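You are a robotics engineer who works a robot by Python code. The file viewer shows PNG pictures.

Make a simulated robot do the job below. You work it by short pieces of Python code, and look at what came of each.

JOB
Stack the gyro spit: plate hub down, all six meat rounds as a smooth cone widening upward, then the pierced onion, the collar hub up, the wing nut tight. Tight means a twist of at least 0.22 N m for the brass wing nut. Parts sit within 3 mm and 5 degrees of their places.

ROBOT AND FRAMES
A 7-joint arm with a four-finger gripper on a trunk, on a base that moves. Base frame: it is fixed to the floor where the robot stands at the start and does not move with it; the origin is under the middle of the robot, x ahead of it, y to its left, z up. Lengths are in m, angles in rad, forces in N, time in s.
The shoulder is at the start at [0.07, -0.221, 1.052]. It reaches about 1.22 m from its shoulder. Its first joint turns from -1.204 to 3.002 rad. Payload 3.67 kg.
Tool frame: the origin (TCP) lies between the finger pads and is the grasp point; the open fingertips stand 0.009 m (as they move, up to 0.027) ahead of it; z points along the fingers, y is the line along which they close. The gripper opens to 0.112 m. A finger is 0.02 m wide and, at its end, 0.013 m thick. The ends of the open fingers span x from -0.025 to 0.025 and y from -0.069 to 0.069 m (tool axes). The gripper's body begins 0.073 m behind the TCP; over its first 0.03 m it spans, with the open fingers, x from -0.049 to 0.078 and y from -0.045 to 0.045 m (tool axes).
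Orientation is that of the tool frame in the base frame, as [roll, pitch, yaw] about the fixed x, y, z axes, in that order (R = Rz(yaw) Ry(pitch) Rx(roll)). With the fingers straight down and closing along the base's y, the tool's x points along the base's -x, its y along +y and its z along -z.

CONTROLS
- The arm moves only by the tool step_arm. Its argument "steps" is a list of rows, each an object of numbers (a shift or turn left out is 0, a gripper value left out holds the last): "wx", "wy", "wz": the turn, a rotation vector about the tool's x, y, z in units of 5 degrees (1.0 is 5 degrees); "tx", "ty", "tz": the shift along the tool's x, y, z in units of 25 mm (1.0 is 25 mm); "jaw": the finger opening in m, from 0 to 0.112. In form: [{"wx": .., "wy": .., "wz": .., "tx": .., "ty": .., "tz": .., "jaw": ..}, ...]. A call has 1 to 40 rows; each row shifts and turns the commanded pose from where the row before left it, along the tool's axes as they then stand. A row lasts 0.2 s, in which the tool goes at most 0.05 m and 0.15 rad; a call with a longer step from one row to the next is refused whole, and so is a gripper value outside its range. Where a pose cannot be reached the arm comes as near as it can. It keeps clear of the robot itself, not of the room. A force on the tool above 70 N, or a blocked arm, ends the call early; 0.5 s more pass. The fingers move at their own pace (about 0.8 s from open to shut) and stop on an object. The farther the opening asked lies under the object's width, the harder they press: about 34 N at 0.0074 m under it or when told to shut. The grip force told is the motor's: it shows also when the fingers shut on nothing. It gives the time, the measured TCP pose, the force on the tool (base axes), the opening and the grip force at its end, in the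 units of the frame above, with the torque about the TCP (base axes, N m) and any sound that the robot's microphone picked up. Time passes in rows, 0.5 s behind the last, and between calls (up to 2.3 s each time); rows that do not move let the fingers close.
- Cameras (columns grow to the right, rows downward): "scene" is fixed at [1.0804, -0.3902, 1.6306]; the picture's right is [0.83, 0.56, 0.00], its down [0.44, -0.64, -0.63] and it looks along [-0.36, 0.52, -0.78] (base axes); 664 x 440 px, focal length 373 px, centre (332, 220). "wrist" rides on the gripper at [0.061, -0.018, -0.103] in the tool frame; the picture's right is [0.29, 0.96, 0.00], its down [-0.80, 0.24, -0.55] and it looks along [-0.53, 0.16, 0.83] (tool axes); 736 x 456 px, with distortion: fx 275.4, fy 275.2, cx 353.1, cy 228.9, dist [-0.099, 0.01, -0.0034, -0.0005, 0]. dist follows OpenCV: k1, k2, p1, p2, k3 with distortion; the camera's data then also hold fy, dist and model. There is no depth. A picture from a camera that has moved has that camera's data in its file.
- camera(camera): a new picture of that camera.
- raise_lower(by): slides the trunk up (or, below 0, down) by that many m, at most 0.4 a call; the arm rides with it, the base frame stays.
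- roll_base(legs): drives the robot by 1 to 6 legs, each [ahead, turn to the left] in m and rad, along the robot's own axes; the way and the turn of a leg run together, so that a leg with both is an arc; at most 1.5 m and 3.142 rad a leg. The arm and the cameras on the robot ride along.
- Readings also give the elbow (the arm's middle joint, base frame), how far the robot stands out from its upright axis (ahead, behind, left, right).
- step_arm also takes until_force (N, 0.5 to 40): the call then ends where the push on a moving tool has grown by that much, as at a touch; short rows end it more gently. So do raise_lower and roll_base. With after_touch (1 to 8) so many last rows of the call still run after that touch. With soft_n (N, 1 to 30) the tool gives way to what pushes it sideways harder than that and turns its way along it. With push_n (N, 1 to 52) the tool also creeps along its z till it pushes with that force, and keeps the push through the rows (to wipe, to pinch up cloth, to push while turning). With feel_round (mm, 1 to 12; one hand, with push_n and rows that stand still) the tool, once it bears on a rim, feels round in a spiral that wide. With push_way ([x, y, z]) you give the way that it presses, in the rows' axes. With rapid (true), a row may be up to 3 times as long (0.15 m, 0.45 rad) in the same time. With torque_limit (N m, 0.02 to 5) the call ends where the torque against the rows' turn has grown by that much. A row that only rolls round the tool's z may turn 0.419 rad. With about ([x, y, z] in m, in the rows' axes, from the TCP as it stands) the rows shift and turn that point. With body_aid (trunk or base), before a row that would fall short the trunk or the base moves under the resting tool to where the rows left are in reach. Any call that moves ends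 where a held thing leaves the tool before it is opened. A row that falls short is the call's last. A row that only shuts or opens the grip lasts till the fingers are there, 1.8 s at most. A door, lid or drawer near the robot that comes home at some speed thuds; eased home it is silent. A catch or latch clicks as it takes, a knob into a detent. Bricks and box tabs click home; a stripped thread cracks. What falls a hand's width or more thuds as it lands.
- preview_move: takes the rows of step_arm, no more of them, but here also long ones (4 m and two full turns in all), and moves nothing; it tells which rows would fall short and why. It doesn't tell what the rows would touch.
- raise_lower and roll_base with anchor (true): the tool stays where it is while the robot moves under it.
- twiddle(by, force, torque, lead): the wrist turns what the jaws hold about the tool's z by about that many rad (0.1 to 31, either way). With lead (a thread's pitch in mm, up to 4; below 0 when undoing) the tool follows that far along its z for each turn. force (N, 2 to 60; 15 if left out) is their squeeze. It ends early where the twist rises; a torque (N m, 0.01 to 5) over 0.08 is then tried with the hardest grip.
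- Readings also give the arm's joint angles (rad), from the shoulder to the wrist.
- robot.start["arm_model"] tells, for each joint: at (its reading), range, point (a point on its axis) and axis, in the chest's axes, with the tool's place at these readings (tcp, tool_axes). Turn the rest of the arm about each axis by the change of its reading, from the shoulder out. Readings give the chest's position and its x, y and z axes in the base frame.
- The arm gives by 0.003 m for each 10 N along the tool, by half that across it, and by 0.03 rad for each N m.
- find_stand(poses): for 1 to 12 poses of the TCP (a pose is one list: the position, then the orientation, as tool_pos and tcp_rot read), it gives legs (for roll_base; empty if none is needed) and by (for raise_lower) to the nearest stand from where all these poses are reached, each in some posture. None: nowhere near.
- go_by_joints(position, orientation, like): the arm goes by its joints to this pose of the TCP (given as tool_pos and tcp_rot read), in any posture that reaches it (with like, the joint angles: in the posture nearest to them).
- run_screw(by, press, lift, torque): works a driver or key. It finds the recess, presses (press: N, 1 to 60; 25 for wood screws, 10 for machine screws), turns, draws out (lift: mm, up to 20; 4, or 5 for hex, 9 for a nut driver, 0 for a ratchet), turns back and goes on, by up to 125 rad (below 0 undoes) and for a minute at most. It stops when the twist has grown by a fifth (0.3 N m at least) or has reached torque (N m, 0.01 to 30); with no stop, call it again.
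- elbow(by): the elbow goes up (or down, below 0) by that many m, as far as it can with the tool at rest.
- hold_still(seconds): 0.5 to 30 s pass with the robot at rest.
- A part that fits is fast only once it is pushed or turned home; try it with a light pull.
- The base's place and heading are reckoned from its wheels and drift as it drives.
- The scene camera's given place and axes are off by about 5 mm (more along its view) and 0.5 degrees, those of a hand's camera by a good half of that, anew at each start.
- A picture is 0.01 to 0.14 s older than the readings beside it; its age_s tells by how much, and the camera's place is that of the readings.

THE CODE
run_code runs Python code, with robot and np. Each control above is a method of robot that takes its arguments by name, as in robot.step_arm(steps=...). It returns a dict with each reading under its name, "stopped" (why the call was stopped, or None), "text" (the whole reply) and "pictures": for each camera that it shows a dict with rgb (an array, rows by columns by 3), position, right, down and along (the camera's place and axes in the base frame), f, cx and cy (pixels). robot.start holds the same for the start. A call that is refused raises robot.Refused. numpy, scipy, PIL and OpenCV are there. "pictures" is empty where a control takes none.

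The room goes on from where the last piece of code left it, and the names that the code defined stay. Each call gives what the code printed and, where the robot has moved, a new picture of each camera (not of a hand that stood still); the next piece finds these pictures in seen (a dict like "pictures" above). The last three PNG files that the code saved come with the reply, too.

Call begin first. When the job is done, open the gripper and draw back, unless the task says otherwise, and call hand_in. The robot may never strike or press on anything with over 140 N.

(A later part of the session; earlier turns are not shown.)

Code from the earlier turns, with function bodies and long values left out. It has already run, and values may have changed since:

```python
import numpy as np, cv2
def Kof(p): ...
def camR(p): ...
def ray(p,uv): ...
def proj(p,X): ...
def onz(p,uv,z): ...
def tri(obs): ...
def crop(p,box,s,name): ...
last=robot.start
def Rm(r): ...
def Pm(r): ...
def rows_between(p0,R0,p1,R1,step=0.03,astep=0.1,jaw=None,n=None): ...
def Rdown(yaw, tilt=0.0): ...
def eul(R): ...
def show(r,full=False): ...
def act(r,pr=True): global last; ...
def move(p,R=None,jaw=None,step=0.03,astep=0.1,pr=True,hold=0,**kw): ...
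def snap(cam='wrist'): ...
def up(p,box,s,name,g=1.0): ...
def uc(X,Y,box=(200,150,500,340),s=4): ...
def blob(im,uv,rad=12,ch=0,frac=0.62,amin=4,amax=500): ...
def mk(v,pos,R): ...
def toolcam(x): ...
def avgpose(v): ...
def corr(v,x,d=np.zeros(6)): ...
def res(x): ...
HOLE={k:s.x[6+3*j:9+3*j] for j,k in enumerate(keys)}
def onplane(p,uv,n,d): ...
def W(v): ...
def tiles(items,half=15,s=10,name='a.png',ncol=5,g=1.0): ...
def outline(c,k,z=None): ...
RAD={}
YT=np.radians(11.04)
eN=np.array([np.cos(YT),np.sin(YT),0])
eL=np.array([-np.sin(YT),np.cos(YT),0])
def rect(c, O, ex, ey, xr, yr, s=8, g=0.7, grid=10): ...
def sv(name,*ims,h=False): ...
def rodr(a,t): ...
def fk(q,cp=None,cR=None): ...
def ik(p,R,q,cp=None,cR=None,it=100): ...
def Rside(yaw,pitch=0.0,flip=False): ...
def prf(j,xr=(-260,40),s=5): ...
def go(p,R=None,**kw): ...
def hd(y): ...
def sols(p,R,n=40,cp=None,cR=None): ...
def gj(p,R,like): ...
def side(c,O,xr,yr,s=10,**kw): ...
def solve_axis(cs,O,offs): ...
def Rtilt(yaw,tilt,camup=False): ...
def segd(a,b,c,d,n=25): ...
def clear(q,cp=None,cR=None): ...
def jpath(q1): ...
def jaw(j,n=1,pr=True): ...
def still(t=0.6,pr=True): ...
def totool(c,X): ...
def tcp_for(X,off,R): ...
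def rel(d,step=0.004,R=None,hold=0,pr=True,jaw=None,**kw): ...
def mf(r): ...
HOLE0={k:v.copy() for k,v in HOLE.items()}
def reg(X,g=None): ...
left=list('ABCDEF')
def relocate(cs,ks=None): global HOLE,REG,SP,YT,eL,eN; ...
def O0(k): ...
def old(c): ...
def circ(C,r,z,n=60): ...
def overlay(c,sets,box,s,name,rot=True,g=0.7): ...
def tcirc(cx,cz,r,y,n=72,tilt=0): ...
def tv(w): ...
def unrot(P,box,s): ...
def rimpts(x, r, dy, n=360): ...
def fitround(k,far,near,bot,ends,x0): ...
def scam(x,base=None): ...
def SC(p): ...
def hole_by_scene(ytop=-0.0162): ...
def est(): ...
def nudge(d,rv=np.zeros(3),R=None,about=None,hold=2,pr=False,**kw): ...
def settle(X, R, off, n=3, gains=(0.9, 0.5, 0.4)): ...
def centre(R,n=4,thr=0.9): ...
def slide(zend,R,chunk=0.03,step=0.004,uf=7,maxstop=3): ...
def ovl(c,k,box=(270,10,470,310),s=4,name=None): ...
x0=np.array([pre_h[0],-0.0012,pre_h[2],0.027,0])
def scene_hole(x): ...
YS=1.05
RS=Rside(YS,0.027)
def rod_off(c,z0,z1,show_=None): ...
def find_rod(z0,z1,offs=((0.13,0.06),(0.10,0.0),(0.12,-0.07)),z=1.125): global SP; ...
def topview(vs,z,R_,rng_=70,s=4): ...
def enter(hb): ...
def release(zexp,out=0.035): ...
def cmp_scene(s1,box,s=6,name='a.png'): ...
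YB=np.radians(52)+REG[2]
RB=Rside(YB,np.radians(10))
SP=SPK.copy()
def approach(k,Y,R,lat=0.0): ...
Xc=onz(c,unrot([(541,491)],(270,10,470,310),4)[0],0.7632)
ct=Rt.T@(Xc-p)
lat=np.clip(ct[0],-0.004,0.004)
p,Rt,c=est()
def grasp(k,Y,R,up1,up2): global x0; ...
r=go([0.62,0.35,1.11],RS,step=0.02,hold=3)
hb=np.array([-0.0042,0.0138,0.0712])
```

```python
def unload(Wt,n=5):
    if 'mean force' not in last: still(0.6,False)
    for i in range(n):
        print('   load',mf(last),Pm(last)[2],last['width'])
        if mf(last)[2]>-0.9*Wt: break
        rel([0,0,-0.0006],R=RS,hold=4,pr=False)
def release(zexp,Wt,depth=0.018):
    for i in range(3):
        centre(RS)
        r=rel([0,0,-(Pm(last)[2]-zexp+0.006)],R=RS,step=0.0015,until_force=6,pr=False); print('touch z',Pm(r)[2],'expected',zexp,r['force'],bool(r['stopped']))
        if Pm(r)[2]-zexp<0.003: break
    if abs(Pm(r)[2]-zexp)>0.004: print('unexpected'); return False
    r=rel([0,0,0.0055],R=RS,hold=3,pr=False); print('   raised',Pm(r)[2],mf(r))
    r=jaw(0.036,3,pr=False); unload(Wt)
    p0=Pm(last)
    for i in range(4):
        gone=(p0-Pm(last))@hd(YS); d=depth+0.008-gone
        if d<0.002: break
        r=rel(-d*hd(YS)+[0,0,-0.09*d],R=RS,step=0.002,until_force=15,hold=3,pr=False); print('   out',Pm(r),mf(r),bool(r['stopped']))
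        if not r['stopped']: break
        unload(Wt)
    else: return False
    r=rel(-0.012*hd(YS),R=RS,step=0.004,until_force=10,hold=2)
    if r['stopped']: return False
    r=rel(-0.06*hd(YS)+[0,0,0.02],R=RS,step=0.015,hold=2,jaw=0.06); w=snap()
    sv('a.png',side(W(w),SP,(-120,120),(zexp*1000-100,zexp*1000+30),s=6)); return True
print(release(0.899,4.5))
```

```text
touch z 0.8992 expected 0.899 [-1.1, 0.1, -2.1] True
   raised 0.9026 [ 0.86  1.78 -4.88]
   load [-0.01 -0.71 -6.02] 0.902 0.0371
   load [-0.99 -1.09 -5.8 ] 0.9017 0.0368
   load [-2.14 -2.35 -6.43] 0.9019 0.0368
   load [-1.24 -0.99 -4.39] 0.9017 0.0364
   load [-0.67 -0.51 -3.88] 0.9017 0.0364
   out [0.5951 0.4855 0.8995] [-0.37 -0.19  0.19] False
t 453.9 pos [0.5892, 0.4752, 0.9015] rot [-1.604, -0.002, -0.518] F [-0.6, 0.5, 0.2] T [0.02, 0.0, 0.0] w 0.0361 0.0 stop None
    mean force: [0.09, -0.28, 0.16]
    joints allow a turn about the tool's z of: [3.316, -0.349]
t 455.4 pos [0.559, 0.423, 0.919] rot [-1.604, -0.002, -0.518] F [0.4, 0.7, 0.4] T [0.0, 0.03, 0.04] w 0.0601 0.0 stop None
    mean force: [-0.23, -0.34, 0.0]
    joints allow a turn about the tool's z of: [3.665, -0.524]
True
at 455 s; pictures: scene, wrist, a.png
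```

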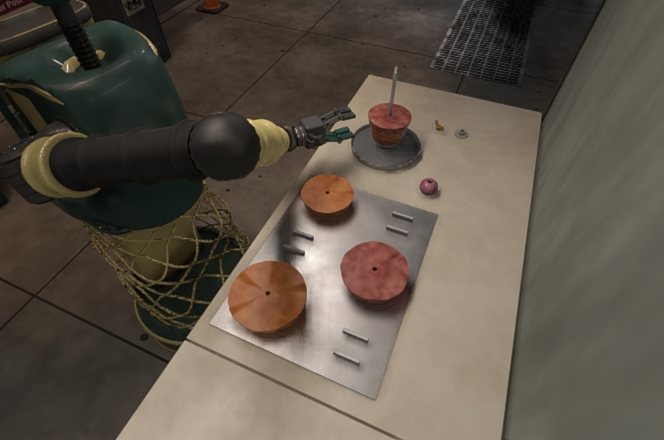

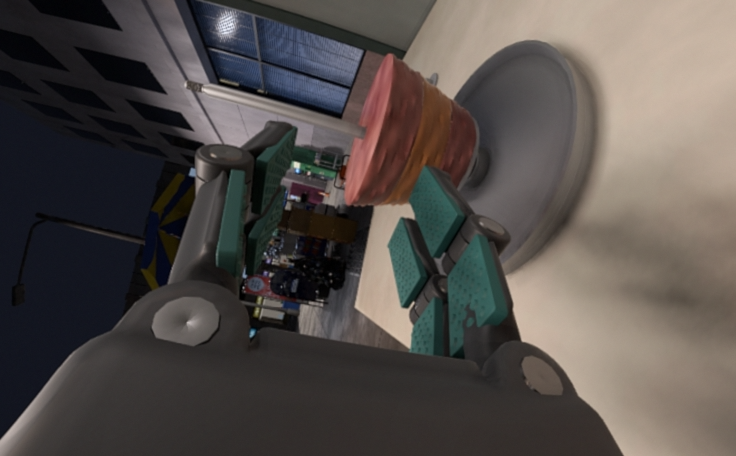

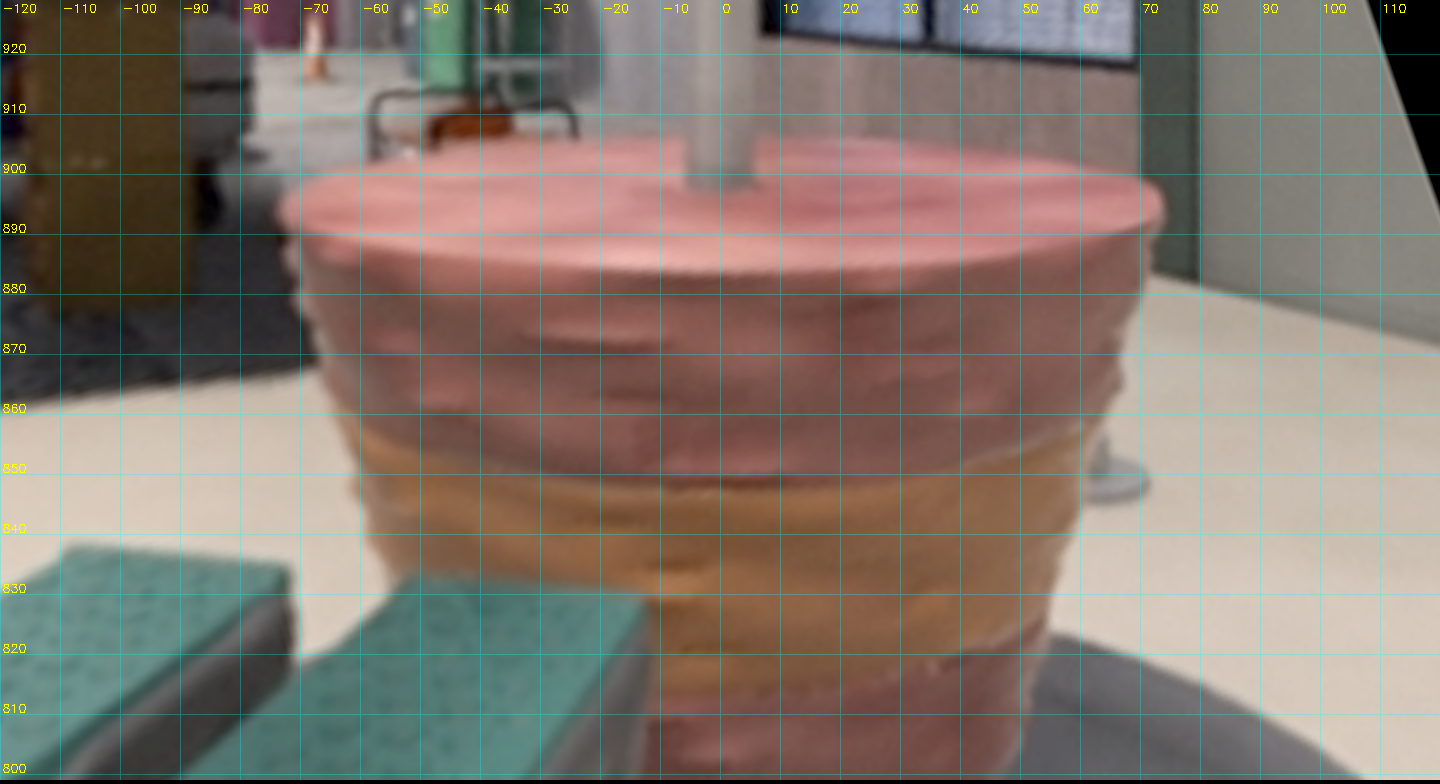

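```python
r=go([0.57,0.36,1.0],Rside(0.9,0.25),jaw=0.044)
r=act(robot.roll_base(legs=[[-0.2,0]])); print(r['robot x, y, heading'])
for k,Y in(('A',0.6),('D',-0.35),('E',YT)):
    print(k); sols(O0(k)-(RAD[k]+0.033)*hd(Y)+[0,0,0.803],Rside(Y,0.16),n=22)
```

```text
t 456.7 pos [0.5712, 0.3614, 1.0006] rot [-1.822, 0.006, -0.669] F [0.3, 0.1, -0.3] T [-0.01, 0.01, 0.03] w 0.0439 0.1 stop None
    joints allow a turn about the tool's z of: [3.665, -0.873]
   err mm [1.2 1.4 0.6] deg [0.16 0.31 0.1 ]
t 458.7 pos [0.3668, 0.3507, 0.9993] rot [-1.817, 0.003, -0.669] F [0.2, -1.1, -0.2] T [-0.02, 0.04, -0.03] w 0.0439 0.0 stop None
[-0.0951, -0.0506, 0.046]
A
[ 2.07 -0.16  0.62  2.17 -0.02  1.43 -2.04] elbow [ 0.45 -0.14  1.27] margin 0.24
[ 2.04 -0.11  0.65  2.17 -0.04  1.43 -2.1 ] elbow [ 0.46 -0.16  1.26] margin 0.29
[ 1.39  0.37  1.26  2.17 -0.25  1.3  -2.97] elbow [ 0.48 -0.4   0.95] margin 0.03
[ 0.78  0.38  1.84  2.17 -0.3   1.12  2.69] elbow [ 0.35 -0.41  0.71] margin 0.31
[ 0.28  0.1   2.33  2.17 -0.22  0.96  2.01] elbow [ 0.16 -0.28  0.56] margin 0.24
D
[ 2.01 -0.37  0.51  1.52 -2.17 -1.39  0.99] elbow [ 0.42 -0.04  1.23] margin 0.03
[ 2.01 -0.37  0.51  1.52 -2.17 -1.39  0.99] elbow [ 0.42 -0.04  1.23] margin 0.03
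[ 1.03  0.09  1.82  1.52  2.72 -1.74 -0.12] elbow [ 0.44 -0.25  0.79] margin 0.14
[ 0.91  0.05  1.97  1.52  2.57 -1.68 -0.24] elbow [ 0.41 -0.24  0.74] margin 0.29
[ 0.69 -0.09  2.26  1.52  2.3  -1.5  -0.45] elbow [ 0.33 -0.18  0.67] margin 0.3
[ 0.64 -0.13  2.34  1.52  2.23 -1.44 -0.5 ] elbow [ 0.31 -0.15  0.65] margin 0.23
[ 0.62 -0.15  2.35  1.52  2.21 -1.42 -0.51] elbow [ 0.3  -0.15  0.65] margin 0.21
[ 0.62 -0.15  2.36  1.52  2.21 -1.42 -0.51] elbow [ 0.3  -0.15  0.65] margin 0.21
[ 0.62 -0.15  2.36  1.52  2.2  -1.42 -0.51] elbow [ 0.3  -0.15  0.65] margin 0.21
[ 0.62 -0.15  2.36  1.52  2.2  -1.42 -0.52] elbow [ 0.3  -0.15  0.65] margin 0.2
[ 2.02 -0.37  0.51  1.52  0.97  1.38 -2.15] elbow [ 0.42 -0.04  1.23] margin 0.03
[ 1.73 -0.05  0.94  1.52  0.52  1.7  -2.48] elbow [ 0.5  -0.18  1.11] margin 0.31
[ 1.3   0.11  1.49  1.52 -0.07  1.81 -2.97] elbow [ 0.49 -0.26  0.91] margin 0.03
[ 0.98  0.07  1.88  1.52 -0.48  1.72  2.97] elbow [ 0.43 -0.25  0.77] margin 0.03
[ 0.98  0.07  1.88  1.52 -0.48  1.72  2.97] elbow [ 0.43 -0.25  0.77] margin 0.03
E
[ 0.87  0.95  1.78  2.39  2.78 -1.25 -0.09] elbow [ 0.27 -0.65  0.84] margin 0.08
[ 2.19 -0.37 -0.02  2.39  0.11  1.61 -1.32] elbow [ 0.4  -0.06  1.3 ] margin 0.03
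[ 2.19 -0.37 -0.02  2.39  0.11  1.61 -1.32] elbow [ 0.4  -0.06  1.3 ] margin 0.03
[ 2.19 -0.37 -0.02  2.39  0.11  1.61 -1.32] elbow [ 0.4  -0.06  1.3 ] margin 0.03
[ 2.19 -0.37 -0.02  2.39  0.11  1.61 -1.32] elbow [ 0.4  -0.06  1.3 ] margin 0.03
[ 1.96  0.56  0.52  2.39 -0.23  1.54 -2.34] elbow [ 0.43 -0.5   1.19] margin 0.13
at 459 s; pictures: scene, wrist
```

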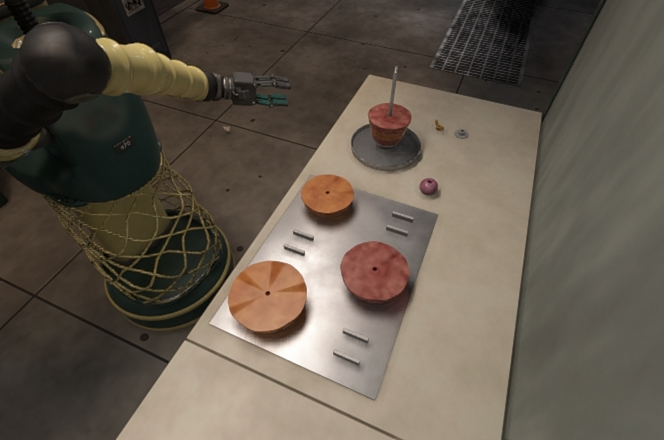

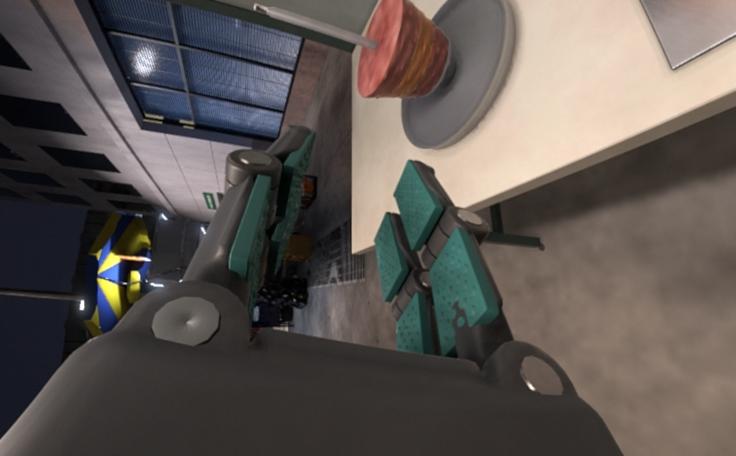

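```python
for k in HOLE0: HOLE0[k][2]=0.8108
YA=0.6
r=go([0.52,0.25,0.99],Rside(0.5,0.4))
r=go(O0('A')-0.04*hd(YA)+[0,0,0.96],Rside(0.4,0.55),hold=2); w1=W(snap())
r=go(O0('A')-0.09*hd(YA)+0.04*hd(YA+1.57)+[0,0,0.92],Rside(0.4,0.45),hold=2); w2=W(snap())
relocate([w1,w2]); RA=Rside(YA,np.radians(8))
r=go(O0('A')-0.12*hd(YA)+[0,0,0.88],RA,pr=False)
approach('A',YA,RA); print(last['joint angles'])
p,Rt,c=est(); print(Rt.T@(np.r_[HOLE['A'][:2],0.796]-p)); ovl(c,'A',name='a.png');
```

```text
t 460.5 pos [0.5181, 0.2493, 0.9916] rot [-1.973, 0.003, -1.072] F [0.4, 0.5, 0.1] T [0.0, -0.04, -0.03] w 0.0439 0.1 stop None
    joints allow a turn about the tool's z of: [4.887, -0.873]
   err mm [-1.9 -0.7  1.6] deg [ 0.09  0.19 -0.07]
t 461.6 pos [0.5967, 0.2212, 0.958] rot [-2.122, -0.002, -1.168] F [-0.2, 0.7, 0.1] T [-0.03, -0.01, 0.04] w 0.0439 0.1 stop None
    mean force: [0.51, 0.1, -0.58]
    joints allow a turn about the tool's z of: [5.76, -0.698]
   err mm [ 0.6  1.9 -2. ] deg [-0.13  0.02  0.16]
t 462.9 pos [0.5341, 0.2239, 0.9201] rot [-2.018, -0.001, -1.173] F [0.3, 0.9, -0.7] T [-0.01, -0.02, 0.04] w 0.0439 0.0 stop None
    mean force: [-0.12, -0.28, -0.12]
    joints allow a turn about the tool's z of: [5.236, -0.873]
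   err mm [ 1.9 -0.2  0.1] deg [ 0.01 -0.17 -0.13]
REG [-0.0025  0.0072  0.0019] ['A', 'A'] [ 0.5 -0.5 -0.5  0.5 -0. ]
SP [0.6398 0.573  0.    ]
t 467.5 pos [0.5333, 0.1769, 0.8118] rot [-1.71, 0.006, -0.968] F [0.1, -0.3, -0.4] T [0.04, 0.0, -0.04] w 0.0439 0.1 stop None
    joints allow a turn about the tool's z of: [5.76, -1.047]
   err mm [-0.1  0.4 -1.2] deg [0.3  0.17 0.16]
settle err mm [ 0.3 -0.8  0.7] deg [-0.16 -0.18  0.14]
t 471.5 pos [0.5333, 0.1763, 0.8026] rot [-1.709, -0.003, -0.967] F [-0.6, -0.1, 1.3] T [0.05, 0.0, 0.01] w 0.0436 0.1 stop stopped in row 10: the force on the tool changed by as much as was asked; the commanded pose now lies on the row's line, as far along as the tool got
    joints allow a turn about the tool's z of: [5.934, -1.047]
    stopped in row 10: the force on the tool changed by as much as was asked; the commanded pose now lies on the row's line, as far along as the tool got
touch 0.8026 [-0.6 -0.1  1.3]
t 472.4 pos [0.531, 0.1756, 0.8034] rot [-1.709, -0.003, -0.969] F [0.6, -0.2, 0.4] T [-0.01, 0.02, 0.02] w 0.0439 0.0 stop None
    mean force: [-0.03, -0.11, 0.05]
    joints allow a turn about the tool's z of: [5.934, -1.047]
[-0.03 -0.11  0.05]
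[1.927, 0.01, 0.737, 2.182, -0.105, 1.447, -2.278]
[ 0.0012 -0.0084  0.1139]
at 472 s; pictures: scene, wrist, a.png
```

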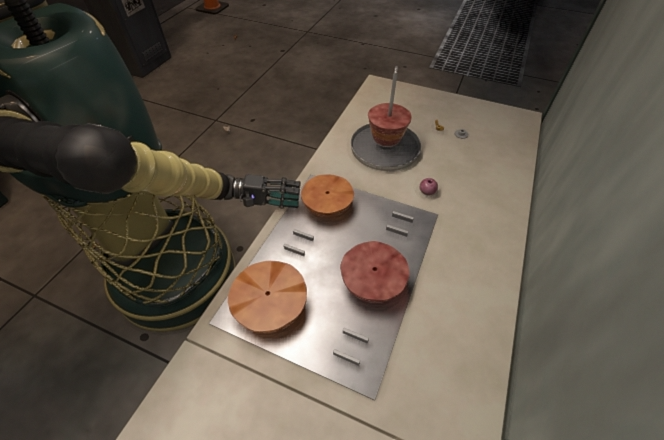

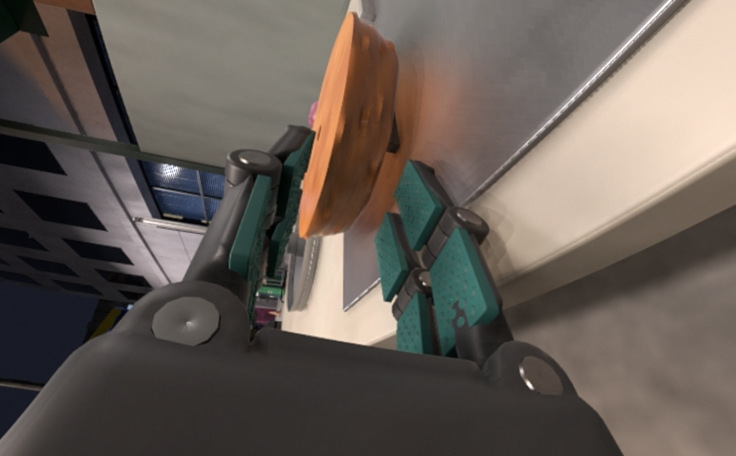

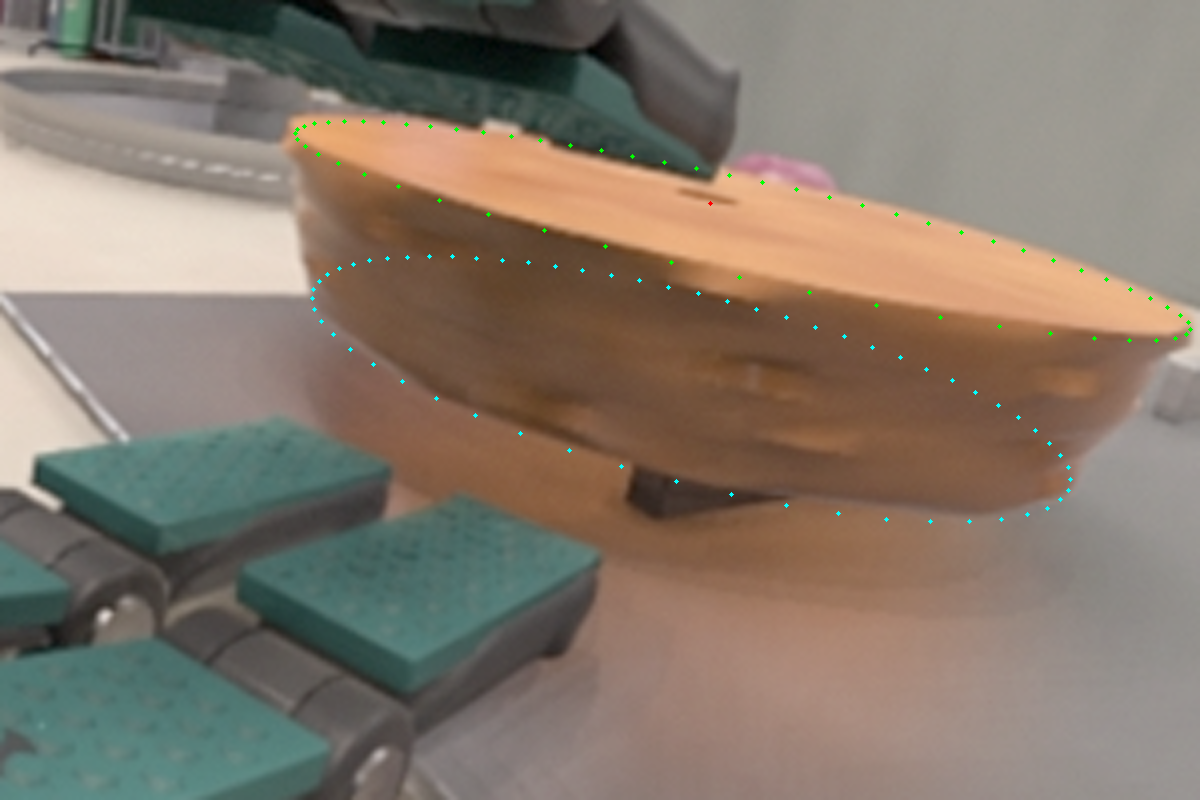

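```python
r=rel(0.040*hd(YA)+[0,0,-0.0002],R=RA,step=0.003,until_force=3,hold=3)
p,Rt,c=est(); hh=Rt.T@(np.r_[HOLE['A'][:2],0.796]-p); print(hh); ovl(c,'A',box=(270,0,470,310),s=5,name='b.png')
if hh[2]<0.078:
    w=grasp('A',YA,RA,0.003,0.002); scene_hole(x0)
```

```text
t 476.0 pos [0.5653, 0.1981, 0.8031] rot [-1.709, -0.003, -0.967] F [0.2, -0.1, -0.3] T [0.01, 0.01, -0.02] w 0.0439 0.0 stop None
    mean force: [-0.25, -0.2, -0.36]
    joints allow a turn about the tool's z of: [5.585, -1.047]
[-0.     -0.003   0.0741]
[-0.     -0.003   0.0741]
t 477.8 pos [0.5652, 0.1988, 0.806] rot [-1.71, -0.002, -0.977] F [-0.2, -1.0, -1.9] T [-0.01, 0.01, 0.01] w 0.0378 1.1 stop None
    joints allow a turn about the tool's z of: [5.585, -1.047]
t 478.8 pos [0.5647, 0.1985, 0.8074] rot [-1.712, -0.001, -0.979] F [0.3, -0.5, -2.3] T [0.01, 0.05, -0.03] w 0.0334 1.2 stop None
    joints allow a turn about the tool's z of: [5.585, -1.047]
t 479.8 pos [0.5657, 0.1981, 0.8079] rot [-1.706, 0.003, -0.98] F [-1.0, 0.3, 0.1] T [0.17, -0.08, 0.0] w 0.0302 33.9 stop None
    mean force: [-0.11, -0.18, -0.46]
    joints allow a turn about the tool's z of: [5.585, -1.047]
t 482.5 pos [0.5647, 0.1977, 0.8474] rot [-1.71, -0.001, -0.977] F [0.2, 0.3, -5.0] T [-0.23, 0.36, 0.01] w 0.03 33.9 stop None
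    mean force: [-0.11, 0.29, -5.44]
    joints allow a turn about the tool's z of: [5.411, -0.873]
[-0.11  0.29 -5.44]
t 484.4 pos [0.5647, 0.1977, 0.9179] rot [-1.608, -0.006, -0.968] F [0.1, -0.2, -4.5] T [-0.21, 0.33, 0.0] w 0.03 33.7 stop None
    mean force: [-0.24, 0.13, -5.21]
    joints allow a turn about the tool's z of: [5.236, -1.047]
   err mm [0.  0.  0.5] deg [-0.52  0.15  0.16]
hole in tool [-0.0006 -0.0155  0.0758]
at 484 s; pictures: scene, wrist, b.png, a.png
```

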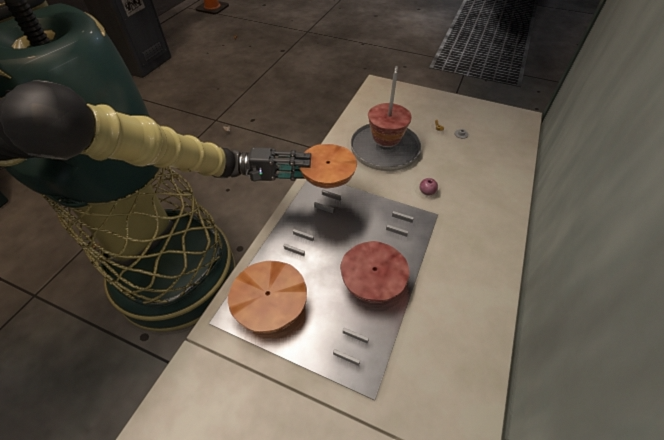

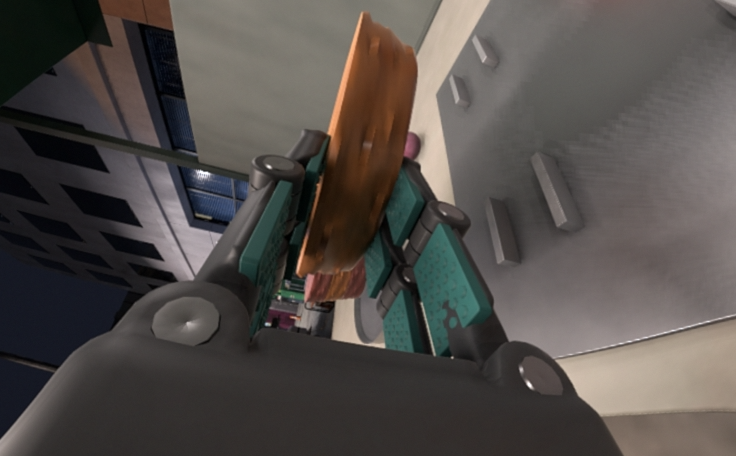

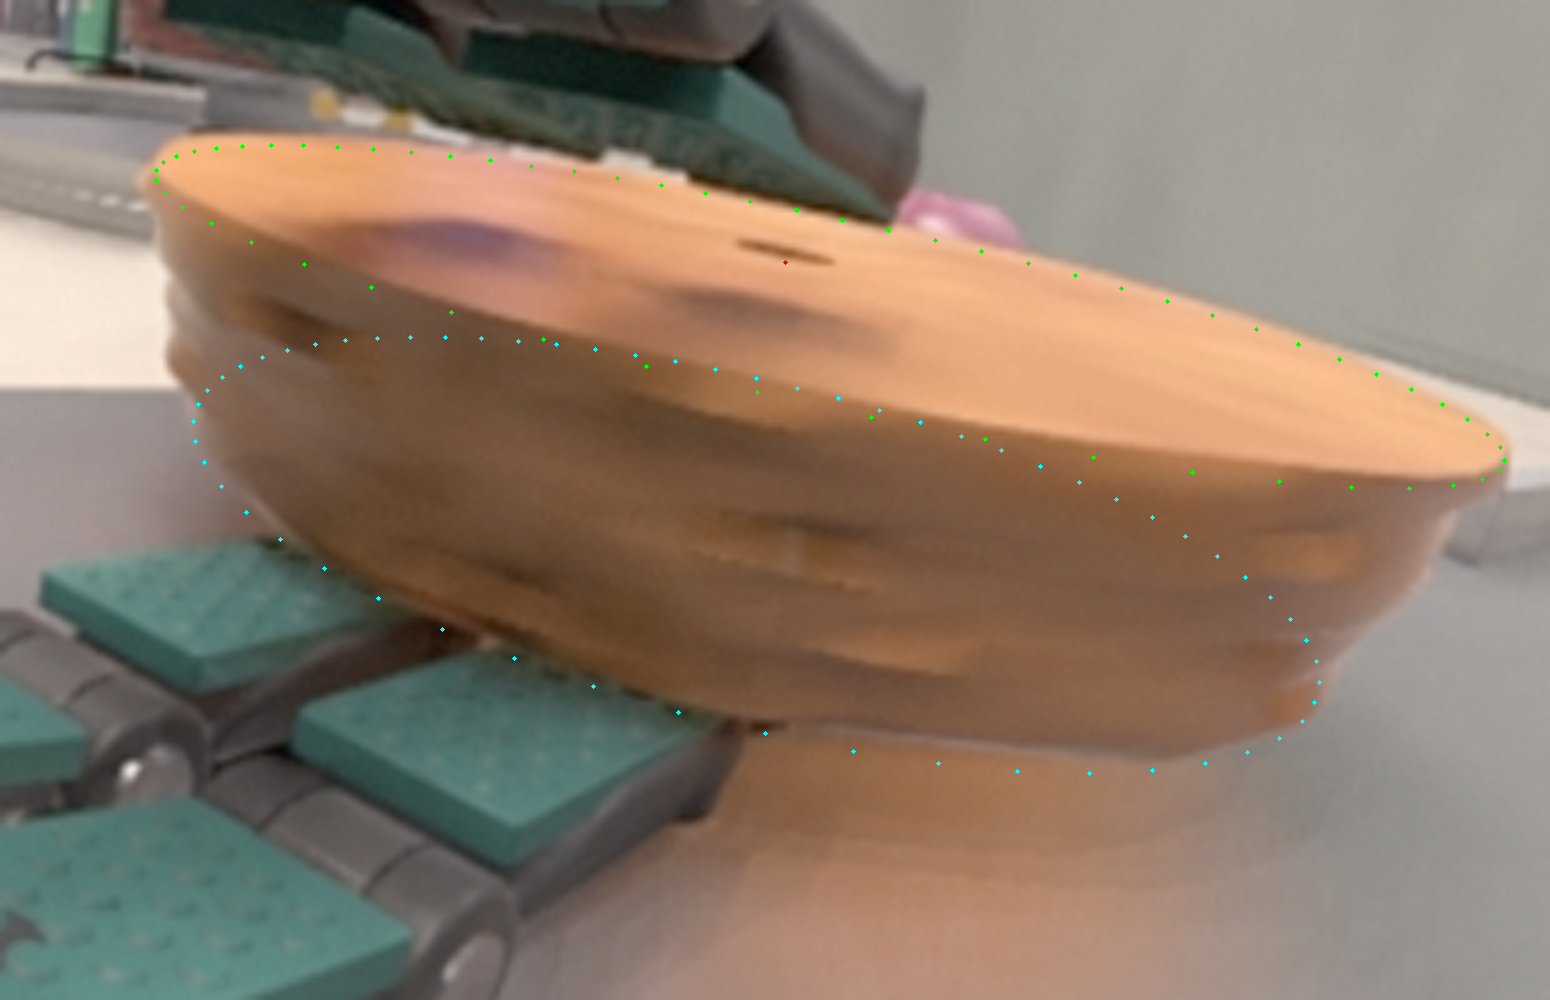

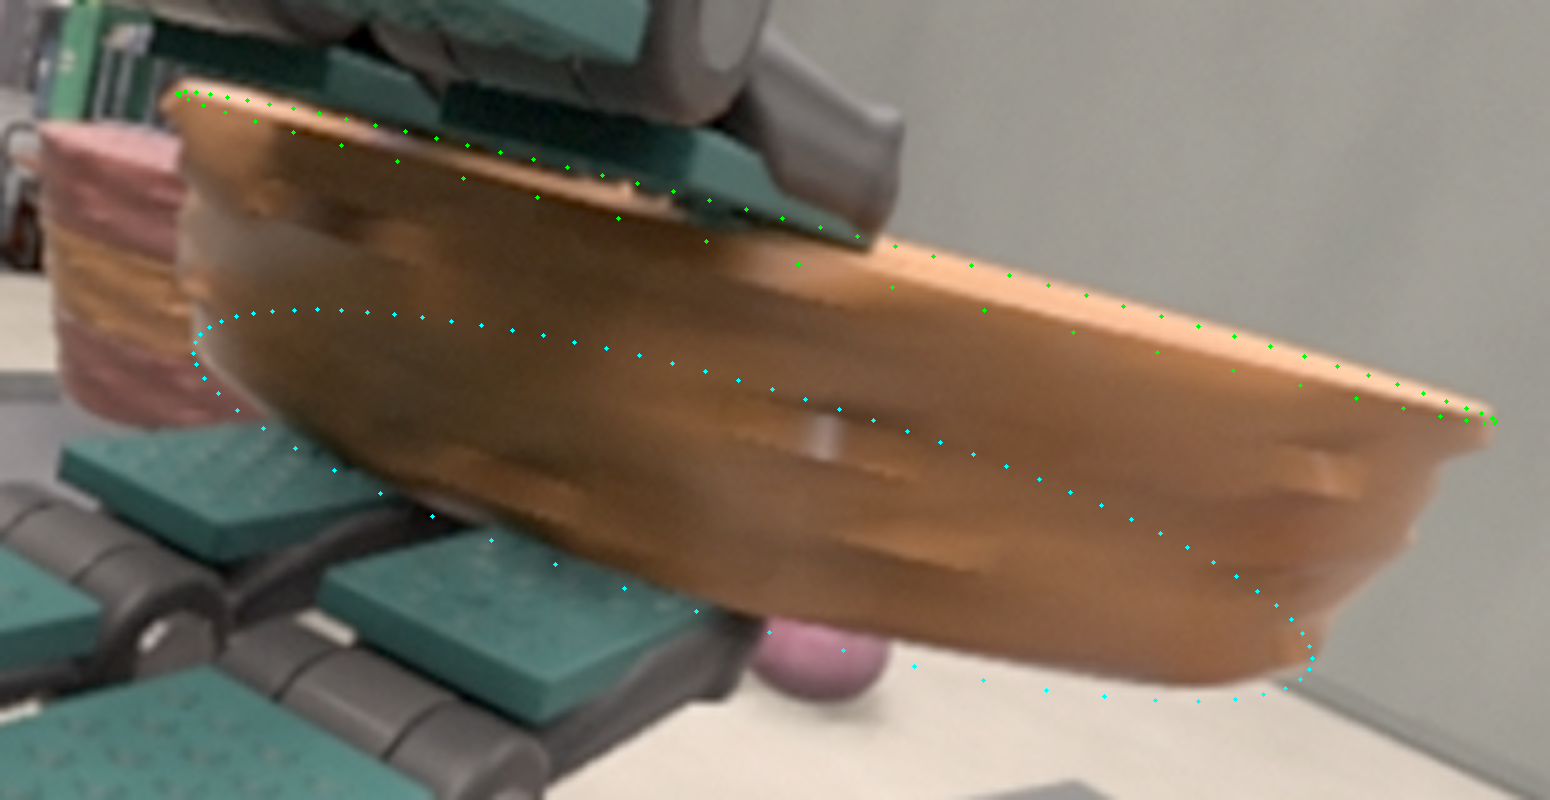

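```python
left.remove('A'); x0[1]=-0.0015
YS=0.87; RS=Rside(YS,0.025)
r=go([0.52,0.30,1.125],RS,step=0.02,astep=0.05,hold=3); scene_hole(x0)
S,vs=find_rod(0.925,0.965,offs=((0.12,0.07),(0.085,0.0),(0.10,-0.06)),z=1.14); print(last['joint angles'])
sv('b.png',*topview(vs,0.8985,RAD['B'],15,16),h=True)
```

```text
t 487.5 pos [0.5204, 0.2996, 1.1287] rot [-1.595, 0.002, -0.7] F [-0.5, 0.6, -5.4] T [-0.28, 0.27, 0.01] w 0.03 33.7 stop None
    mean force: [-0.28, 0.54, -5.06]
    joints allow a turn about the tool's z of: [4.538, -1.396]
   err mm [ 0.4 -0.4  3.7] deg [0.11 0.06 0.05]
hole in tool [ 0.0027 -0.0165  0.0759]
[-2.3000000000000007, -1.4499999999999993, -3.4499999999999993]
resid mm [ 0.4452 -1.0684  0.6712]
rod [0.6369 0.5726 0.    ] shift [-2.8575 -0.3839  0.    ]
[2.25, -0.148, 1.068, 1.611, 0.12, 0.717, -2.356]
at 494 s; pictures: scene, wrist, a.png, b.png
```

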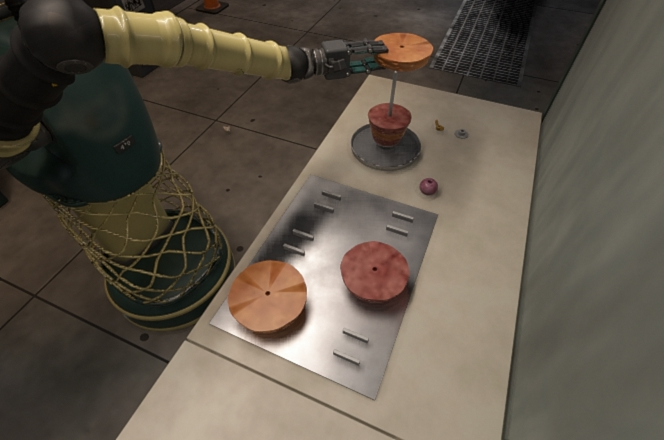

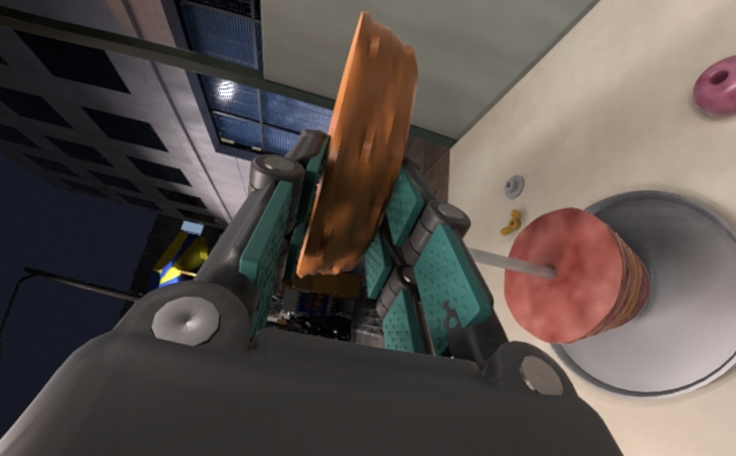

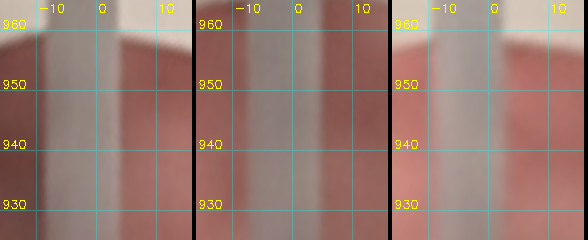

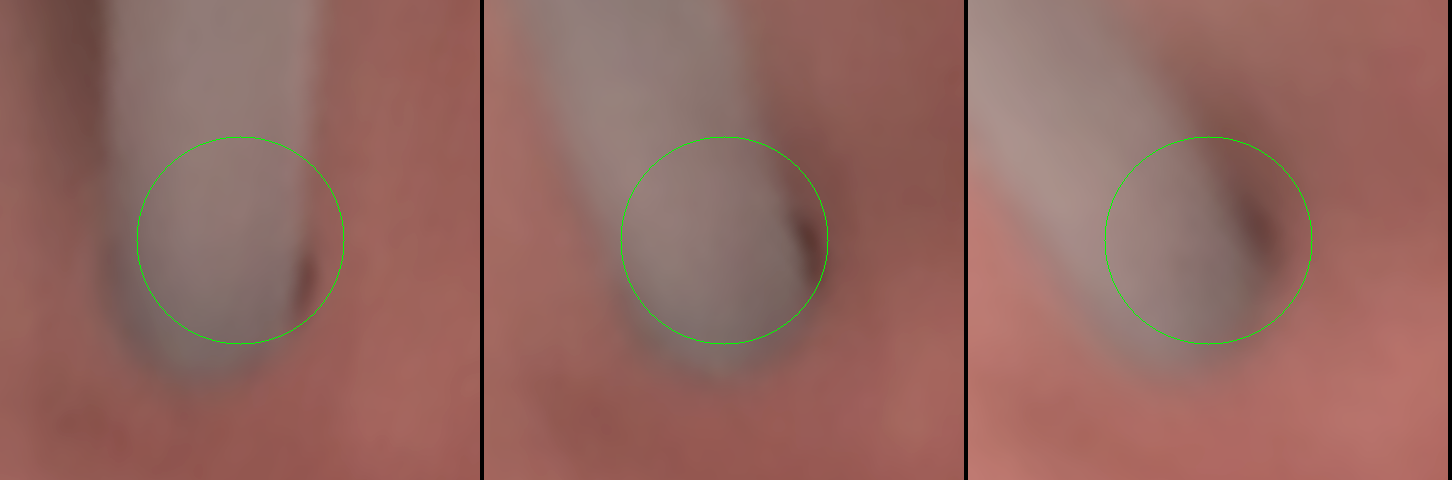

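```python
SP=S.copy(); SPK=SP.copy()
hb=np.array([-0.0003,0.0135,0.0763])
if enter(hb):
    ok=slide(1.01,RS,chunk=0.012,step=0.002,uf=6)
    if ok: ok=slide(0.94,RS,chunk=0.035,uf=7)
print(last['joint angles'],last['elbow'])
```

```text
t 496.0 pos [0.5892, 0.5148, 1.0973] rot [-1.597, -0.002, -0.699] F [-0.6, -0.2, -5.4] T [-0.33, 0.28, -0.01] w 0.03 33.4 stop None
    joints allow a turn about the tool's z of: [3.316, -0.175]
   err mm [ 1.   0.4 -0.1] deg [-0.13 -0.04  0.1 ]
settle err mm [-0.1 -0.  -0.8] deg [-0.06  0.22  0.04]
t 501.2 pos [0.588, 0.5153, 1.0677] rot [-1.599, 0.002, -0.7] F [1.6, 0.1, -4.8] T [-0.35, 0.26, -0.03] w 0.03 33.6 stop None
    mean force: [-0.09, 0.0, -6.1]
    joints allow a turn about the tool's z of: [3.316, -0.175]
[-0.09  0.   -6.1 ]
[0.5884, 0.5146, 1.0554] [-1.593, -0.003, -0.699] F [-0.29 -0.35 -5.76] T [-0.33, 0.28, -0.02] 0.03 
[0.5877, 0.5151, 1.0444] [-1.597, -0.003, -0.701] F [ 1.33  0.58 -5.83] T [-0.32, 0.29, 0.0] 0.03 
[0.588, 0.5148, 1.032] [-1.597, -0.003, -0.7] F [ 0.16 -0.03 -5.79] T [-0.31, 0.28, 0.02] 0.03 
[0.588, 0.5143, 1.0214] [-1.597, -0.003, -0.7] F [ 0.12  0.11 -5.61] T [-0.32, 0.27, 0.02] 0.03 
[0.5893, 0.5142, 1.0087] [-1.597, -0.003, -0.7] F [-0.11  0.14 -5.47] T [-0.32, 0.28, 0.03] 0.03 
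[0.5878, 0.514, 0.9922] [-1.595, -0.002, -0.698] F [ 1.4  1.3 -5.8] T [-0.31, 0.27, 0.04] 0.03 stopped in row 6: the force on the tool changed by as much a
[0.5892, 0.5136, 0.9584] [-1.593, 0.0, -0.699] F [-0.29  0.18 -5.45] T [-0.35, 0.25, 0.05] 0.03 
[0.5874, 0.5142, 0.9384] [-1.596, -0.001, -0.702] F [ 0.29 -0.01 -5.53] T [-0.34, 0.25, -0.02] 0.03 
[1.927, -0.295, 1.023, 1.541, -0.056, 0.929, -2.386] [0.4425, -0.0642, 1.2051]
at 526 s; pictures: scene, wrist
```

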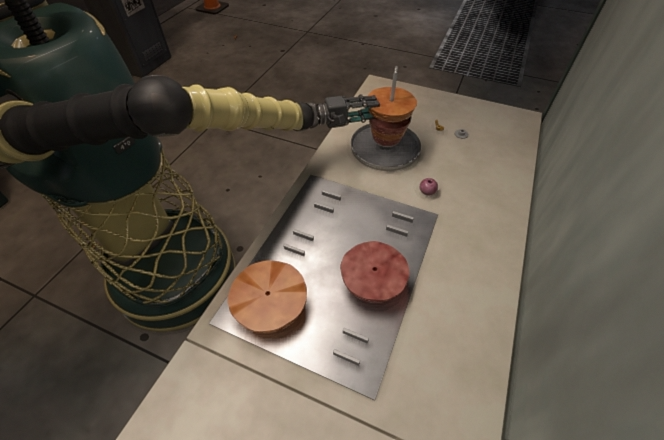

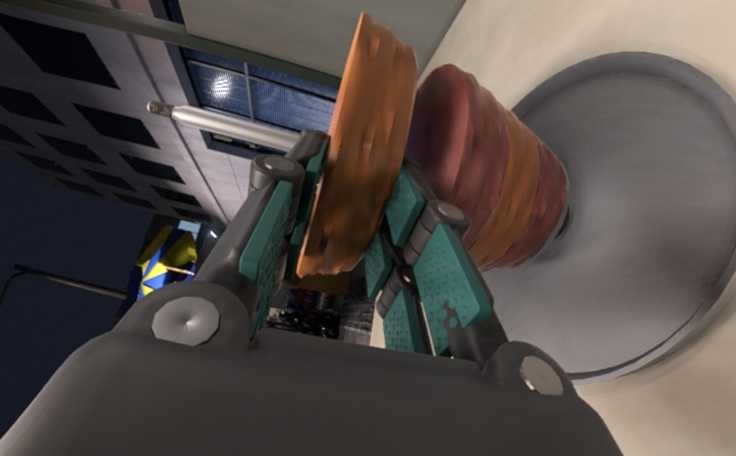

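```python
print(release(0.9295,5.5,depth=0.021))
```

```text
touch z 0.9297 expected 0.9295 [0.4, -1.8, -0.6] True
   raised 0.9346 [ 2.09  0.18 -5.46]
   load [ 0.15 -0.36 -7.82] 0.9328 0.0377
   load [-1.66 -1.11 -8.55] 0.9327 0.0371
   load [-1.42 -0.83 -5.14] 0.9323 0.0366
   load [-1.33 -0.65 -3.24] 0.9316 0.0366
   out [0.5695 0.4937 0.9303] [0.14 0.06 0.19] False
t 539.1 pos [0.5624, 0.4835, 0.9305] rot [-1.594, -0.002, -0.706] F [-0.4, 0.7, -0.1] T [0.01, 0.0, -0.02] w 0.0359 0.1 stop None
    mean force: [-0.27, -0.34, 0.07]
    joints allow a turn about the tool's z of: [3.316, -0.524]
t 540.6 pos [0.5235, 0.4392, 0.9489] rot [-1.595, -0.001, -0.706] F [-0.2, -0.1, -0.1] T [-0.04, 0.02, -0.03] w 0.0602 0.0 stop None
    mean force: [-0.02, -0.39, 0.18]
    joints allow a turn about the tool's z of: [3.665, -0.524]
True
at 541 s; pictures: scene, wrist, a.png
```

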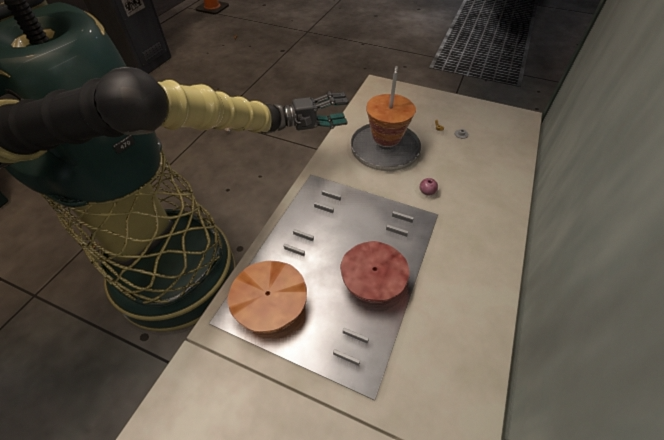

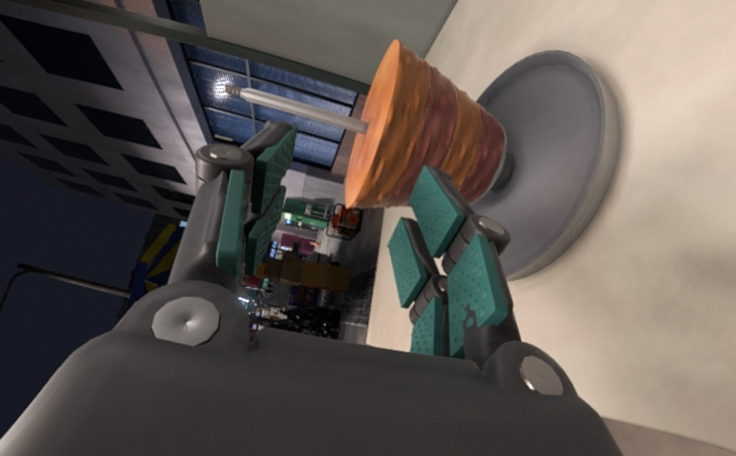

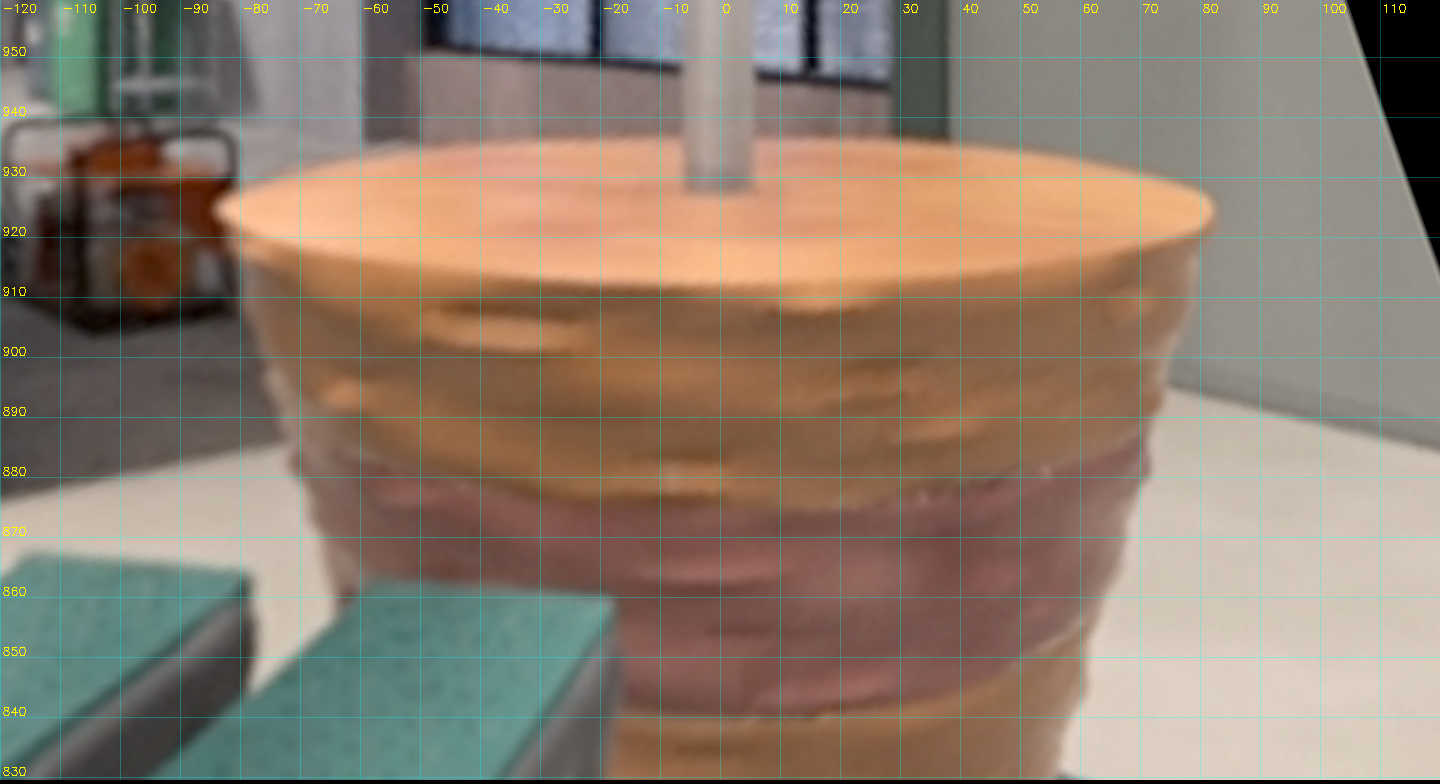

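```python
YD=-0.31; RD=Rside(YD,np.radians(10.5))
r=go([0.55,0.28,1.0],Rside(0.5,0.3),jaw=0.044)
r=go(O0('D')-0.05*hd(YD)+[0,0,0.96],Rside(YD,0.5),hold=2); w1=W(snap()); print(r['joint angles'])
r=go(O0('D')-0.10*hd(YD)+0.03*hd(YD+1.57)+[0,0,0.92],Rside(YD,0.4),hold=2); w2=W(snap())
relocate([w1,w2]); SP=SPK.copy()
r=go(O0('D')-0.125*hd(YD)+[0,0,0.87],RD,hold=2); print(last['joint angles'],last['elbow'])
def raildist(k,Y,ks):
    for j in ks:
        P=np.array([O0(j)+a*0.032*eN+b*0.032*eL-O0(k) for a in(-1,1) for b in(-1,1)]); print(j,'back',(-P@hd(Y)).round(3),'left',(P@hd(Y+np.pi/2)).round(3))
raildist('D',YD,'ACB')
```

```text
t 542.3 pos [0.5506, 0.2772, 0.9994] rot [-1.871, 0.002, -1.063] F [1.2, 0.0, -0.4] T [-0.01, 0.02, 0.01] w 0.0441 0.0 stop None
    joints allow a turn about the tool's z of: [4.712, -0.873]
   err mm [ 0.6 -2.8 -0.6] deg [0.09 0.07 0.45]
t 545.4 pos [0.8299, 0.1075, 0.9628] rot [-2.07, 0.0, -1.886] F [0.3, 1.1, -0.7] T [0.0, 0.03, -0.02] w 0.0441 0.1 stop None
    mean force: [0.41, -0.26, -0.15]
    joints allow a turn about the tool's z of: [6.283, -0.349]
   err mm [-1.7  1.5  2.8] deg [-0.01 -0.04 -0.3 ]
[2.068, 0.016, 0.925, 1.487, 1.052, 1.281, -2.717]
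t 546.6 pos [0.7931, 0.1483, 0.9199] rot [-1.971, -0.003, -1.883] F [-0.3, 0.0, 0.1] T [-0.04, 0.03, -0.02] w 0.0441 0.0 stop None
    mean force: [0.03, -0.11, -0.32]
    joints allow a turn about the tool's z of: [6.283, -0.524]
   err mm [-0.  -1.5 -0.1] deg [-0.16  0.06 -0.13]
REG [-0.0011  0.0073  0.0019] ['D', 'D'] [ 0.1 -0.2 -0.1  0.2 -0. ]
SP [0.6412 0.5731 0.    ]
t 547.9 pos [0.7618, 0.1292, 0.8707] rot [-1.753, 0.003, -1.879] F [0.3, -1.2, -0.2] T [0.01, -0.02, -0.04] w 0.0441 0.0 stop None
    mean force: [-0.26, 0.1, 0.03]
    joints allow a turn about the tool's z of: [6.283, -0.698]
   err mm [0.2 0.2 0.7] deg [ 0.15 -0.11  0.1 ]
[1.998, -0.14, 0.771, 1.621, 0.78, 1.525, -2.339] [0.4609, -0.1447, 1.24]
A back [0.299 0.33  0.243 0.274] left [0.021 0.077 0.052 0.108]
C back [0.224 0.255 0.168 0.199] left [-0.137 -0.081 -0.106 -0.05 ]
B back [0.101 0.131 0.045 0.075] left [0.136 0.192 0.167 0.223]
at 548 s; pictures: scene, wrist
```

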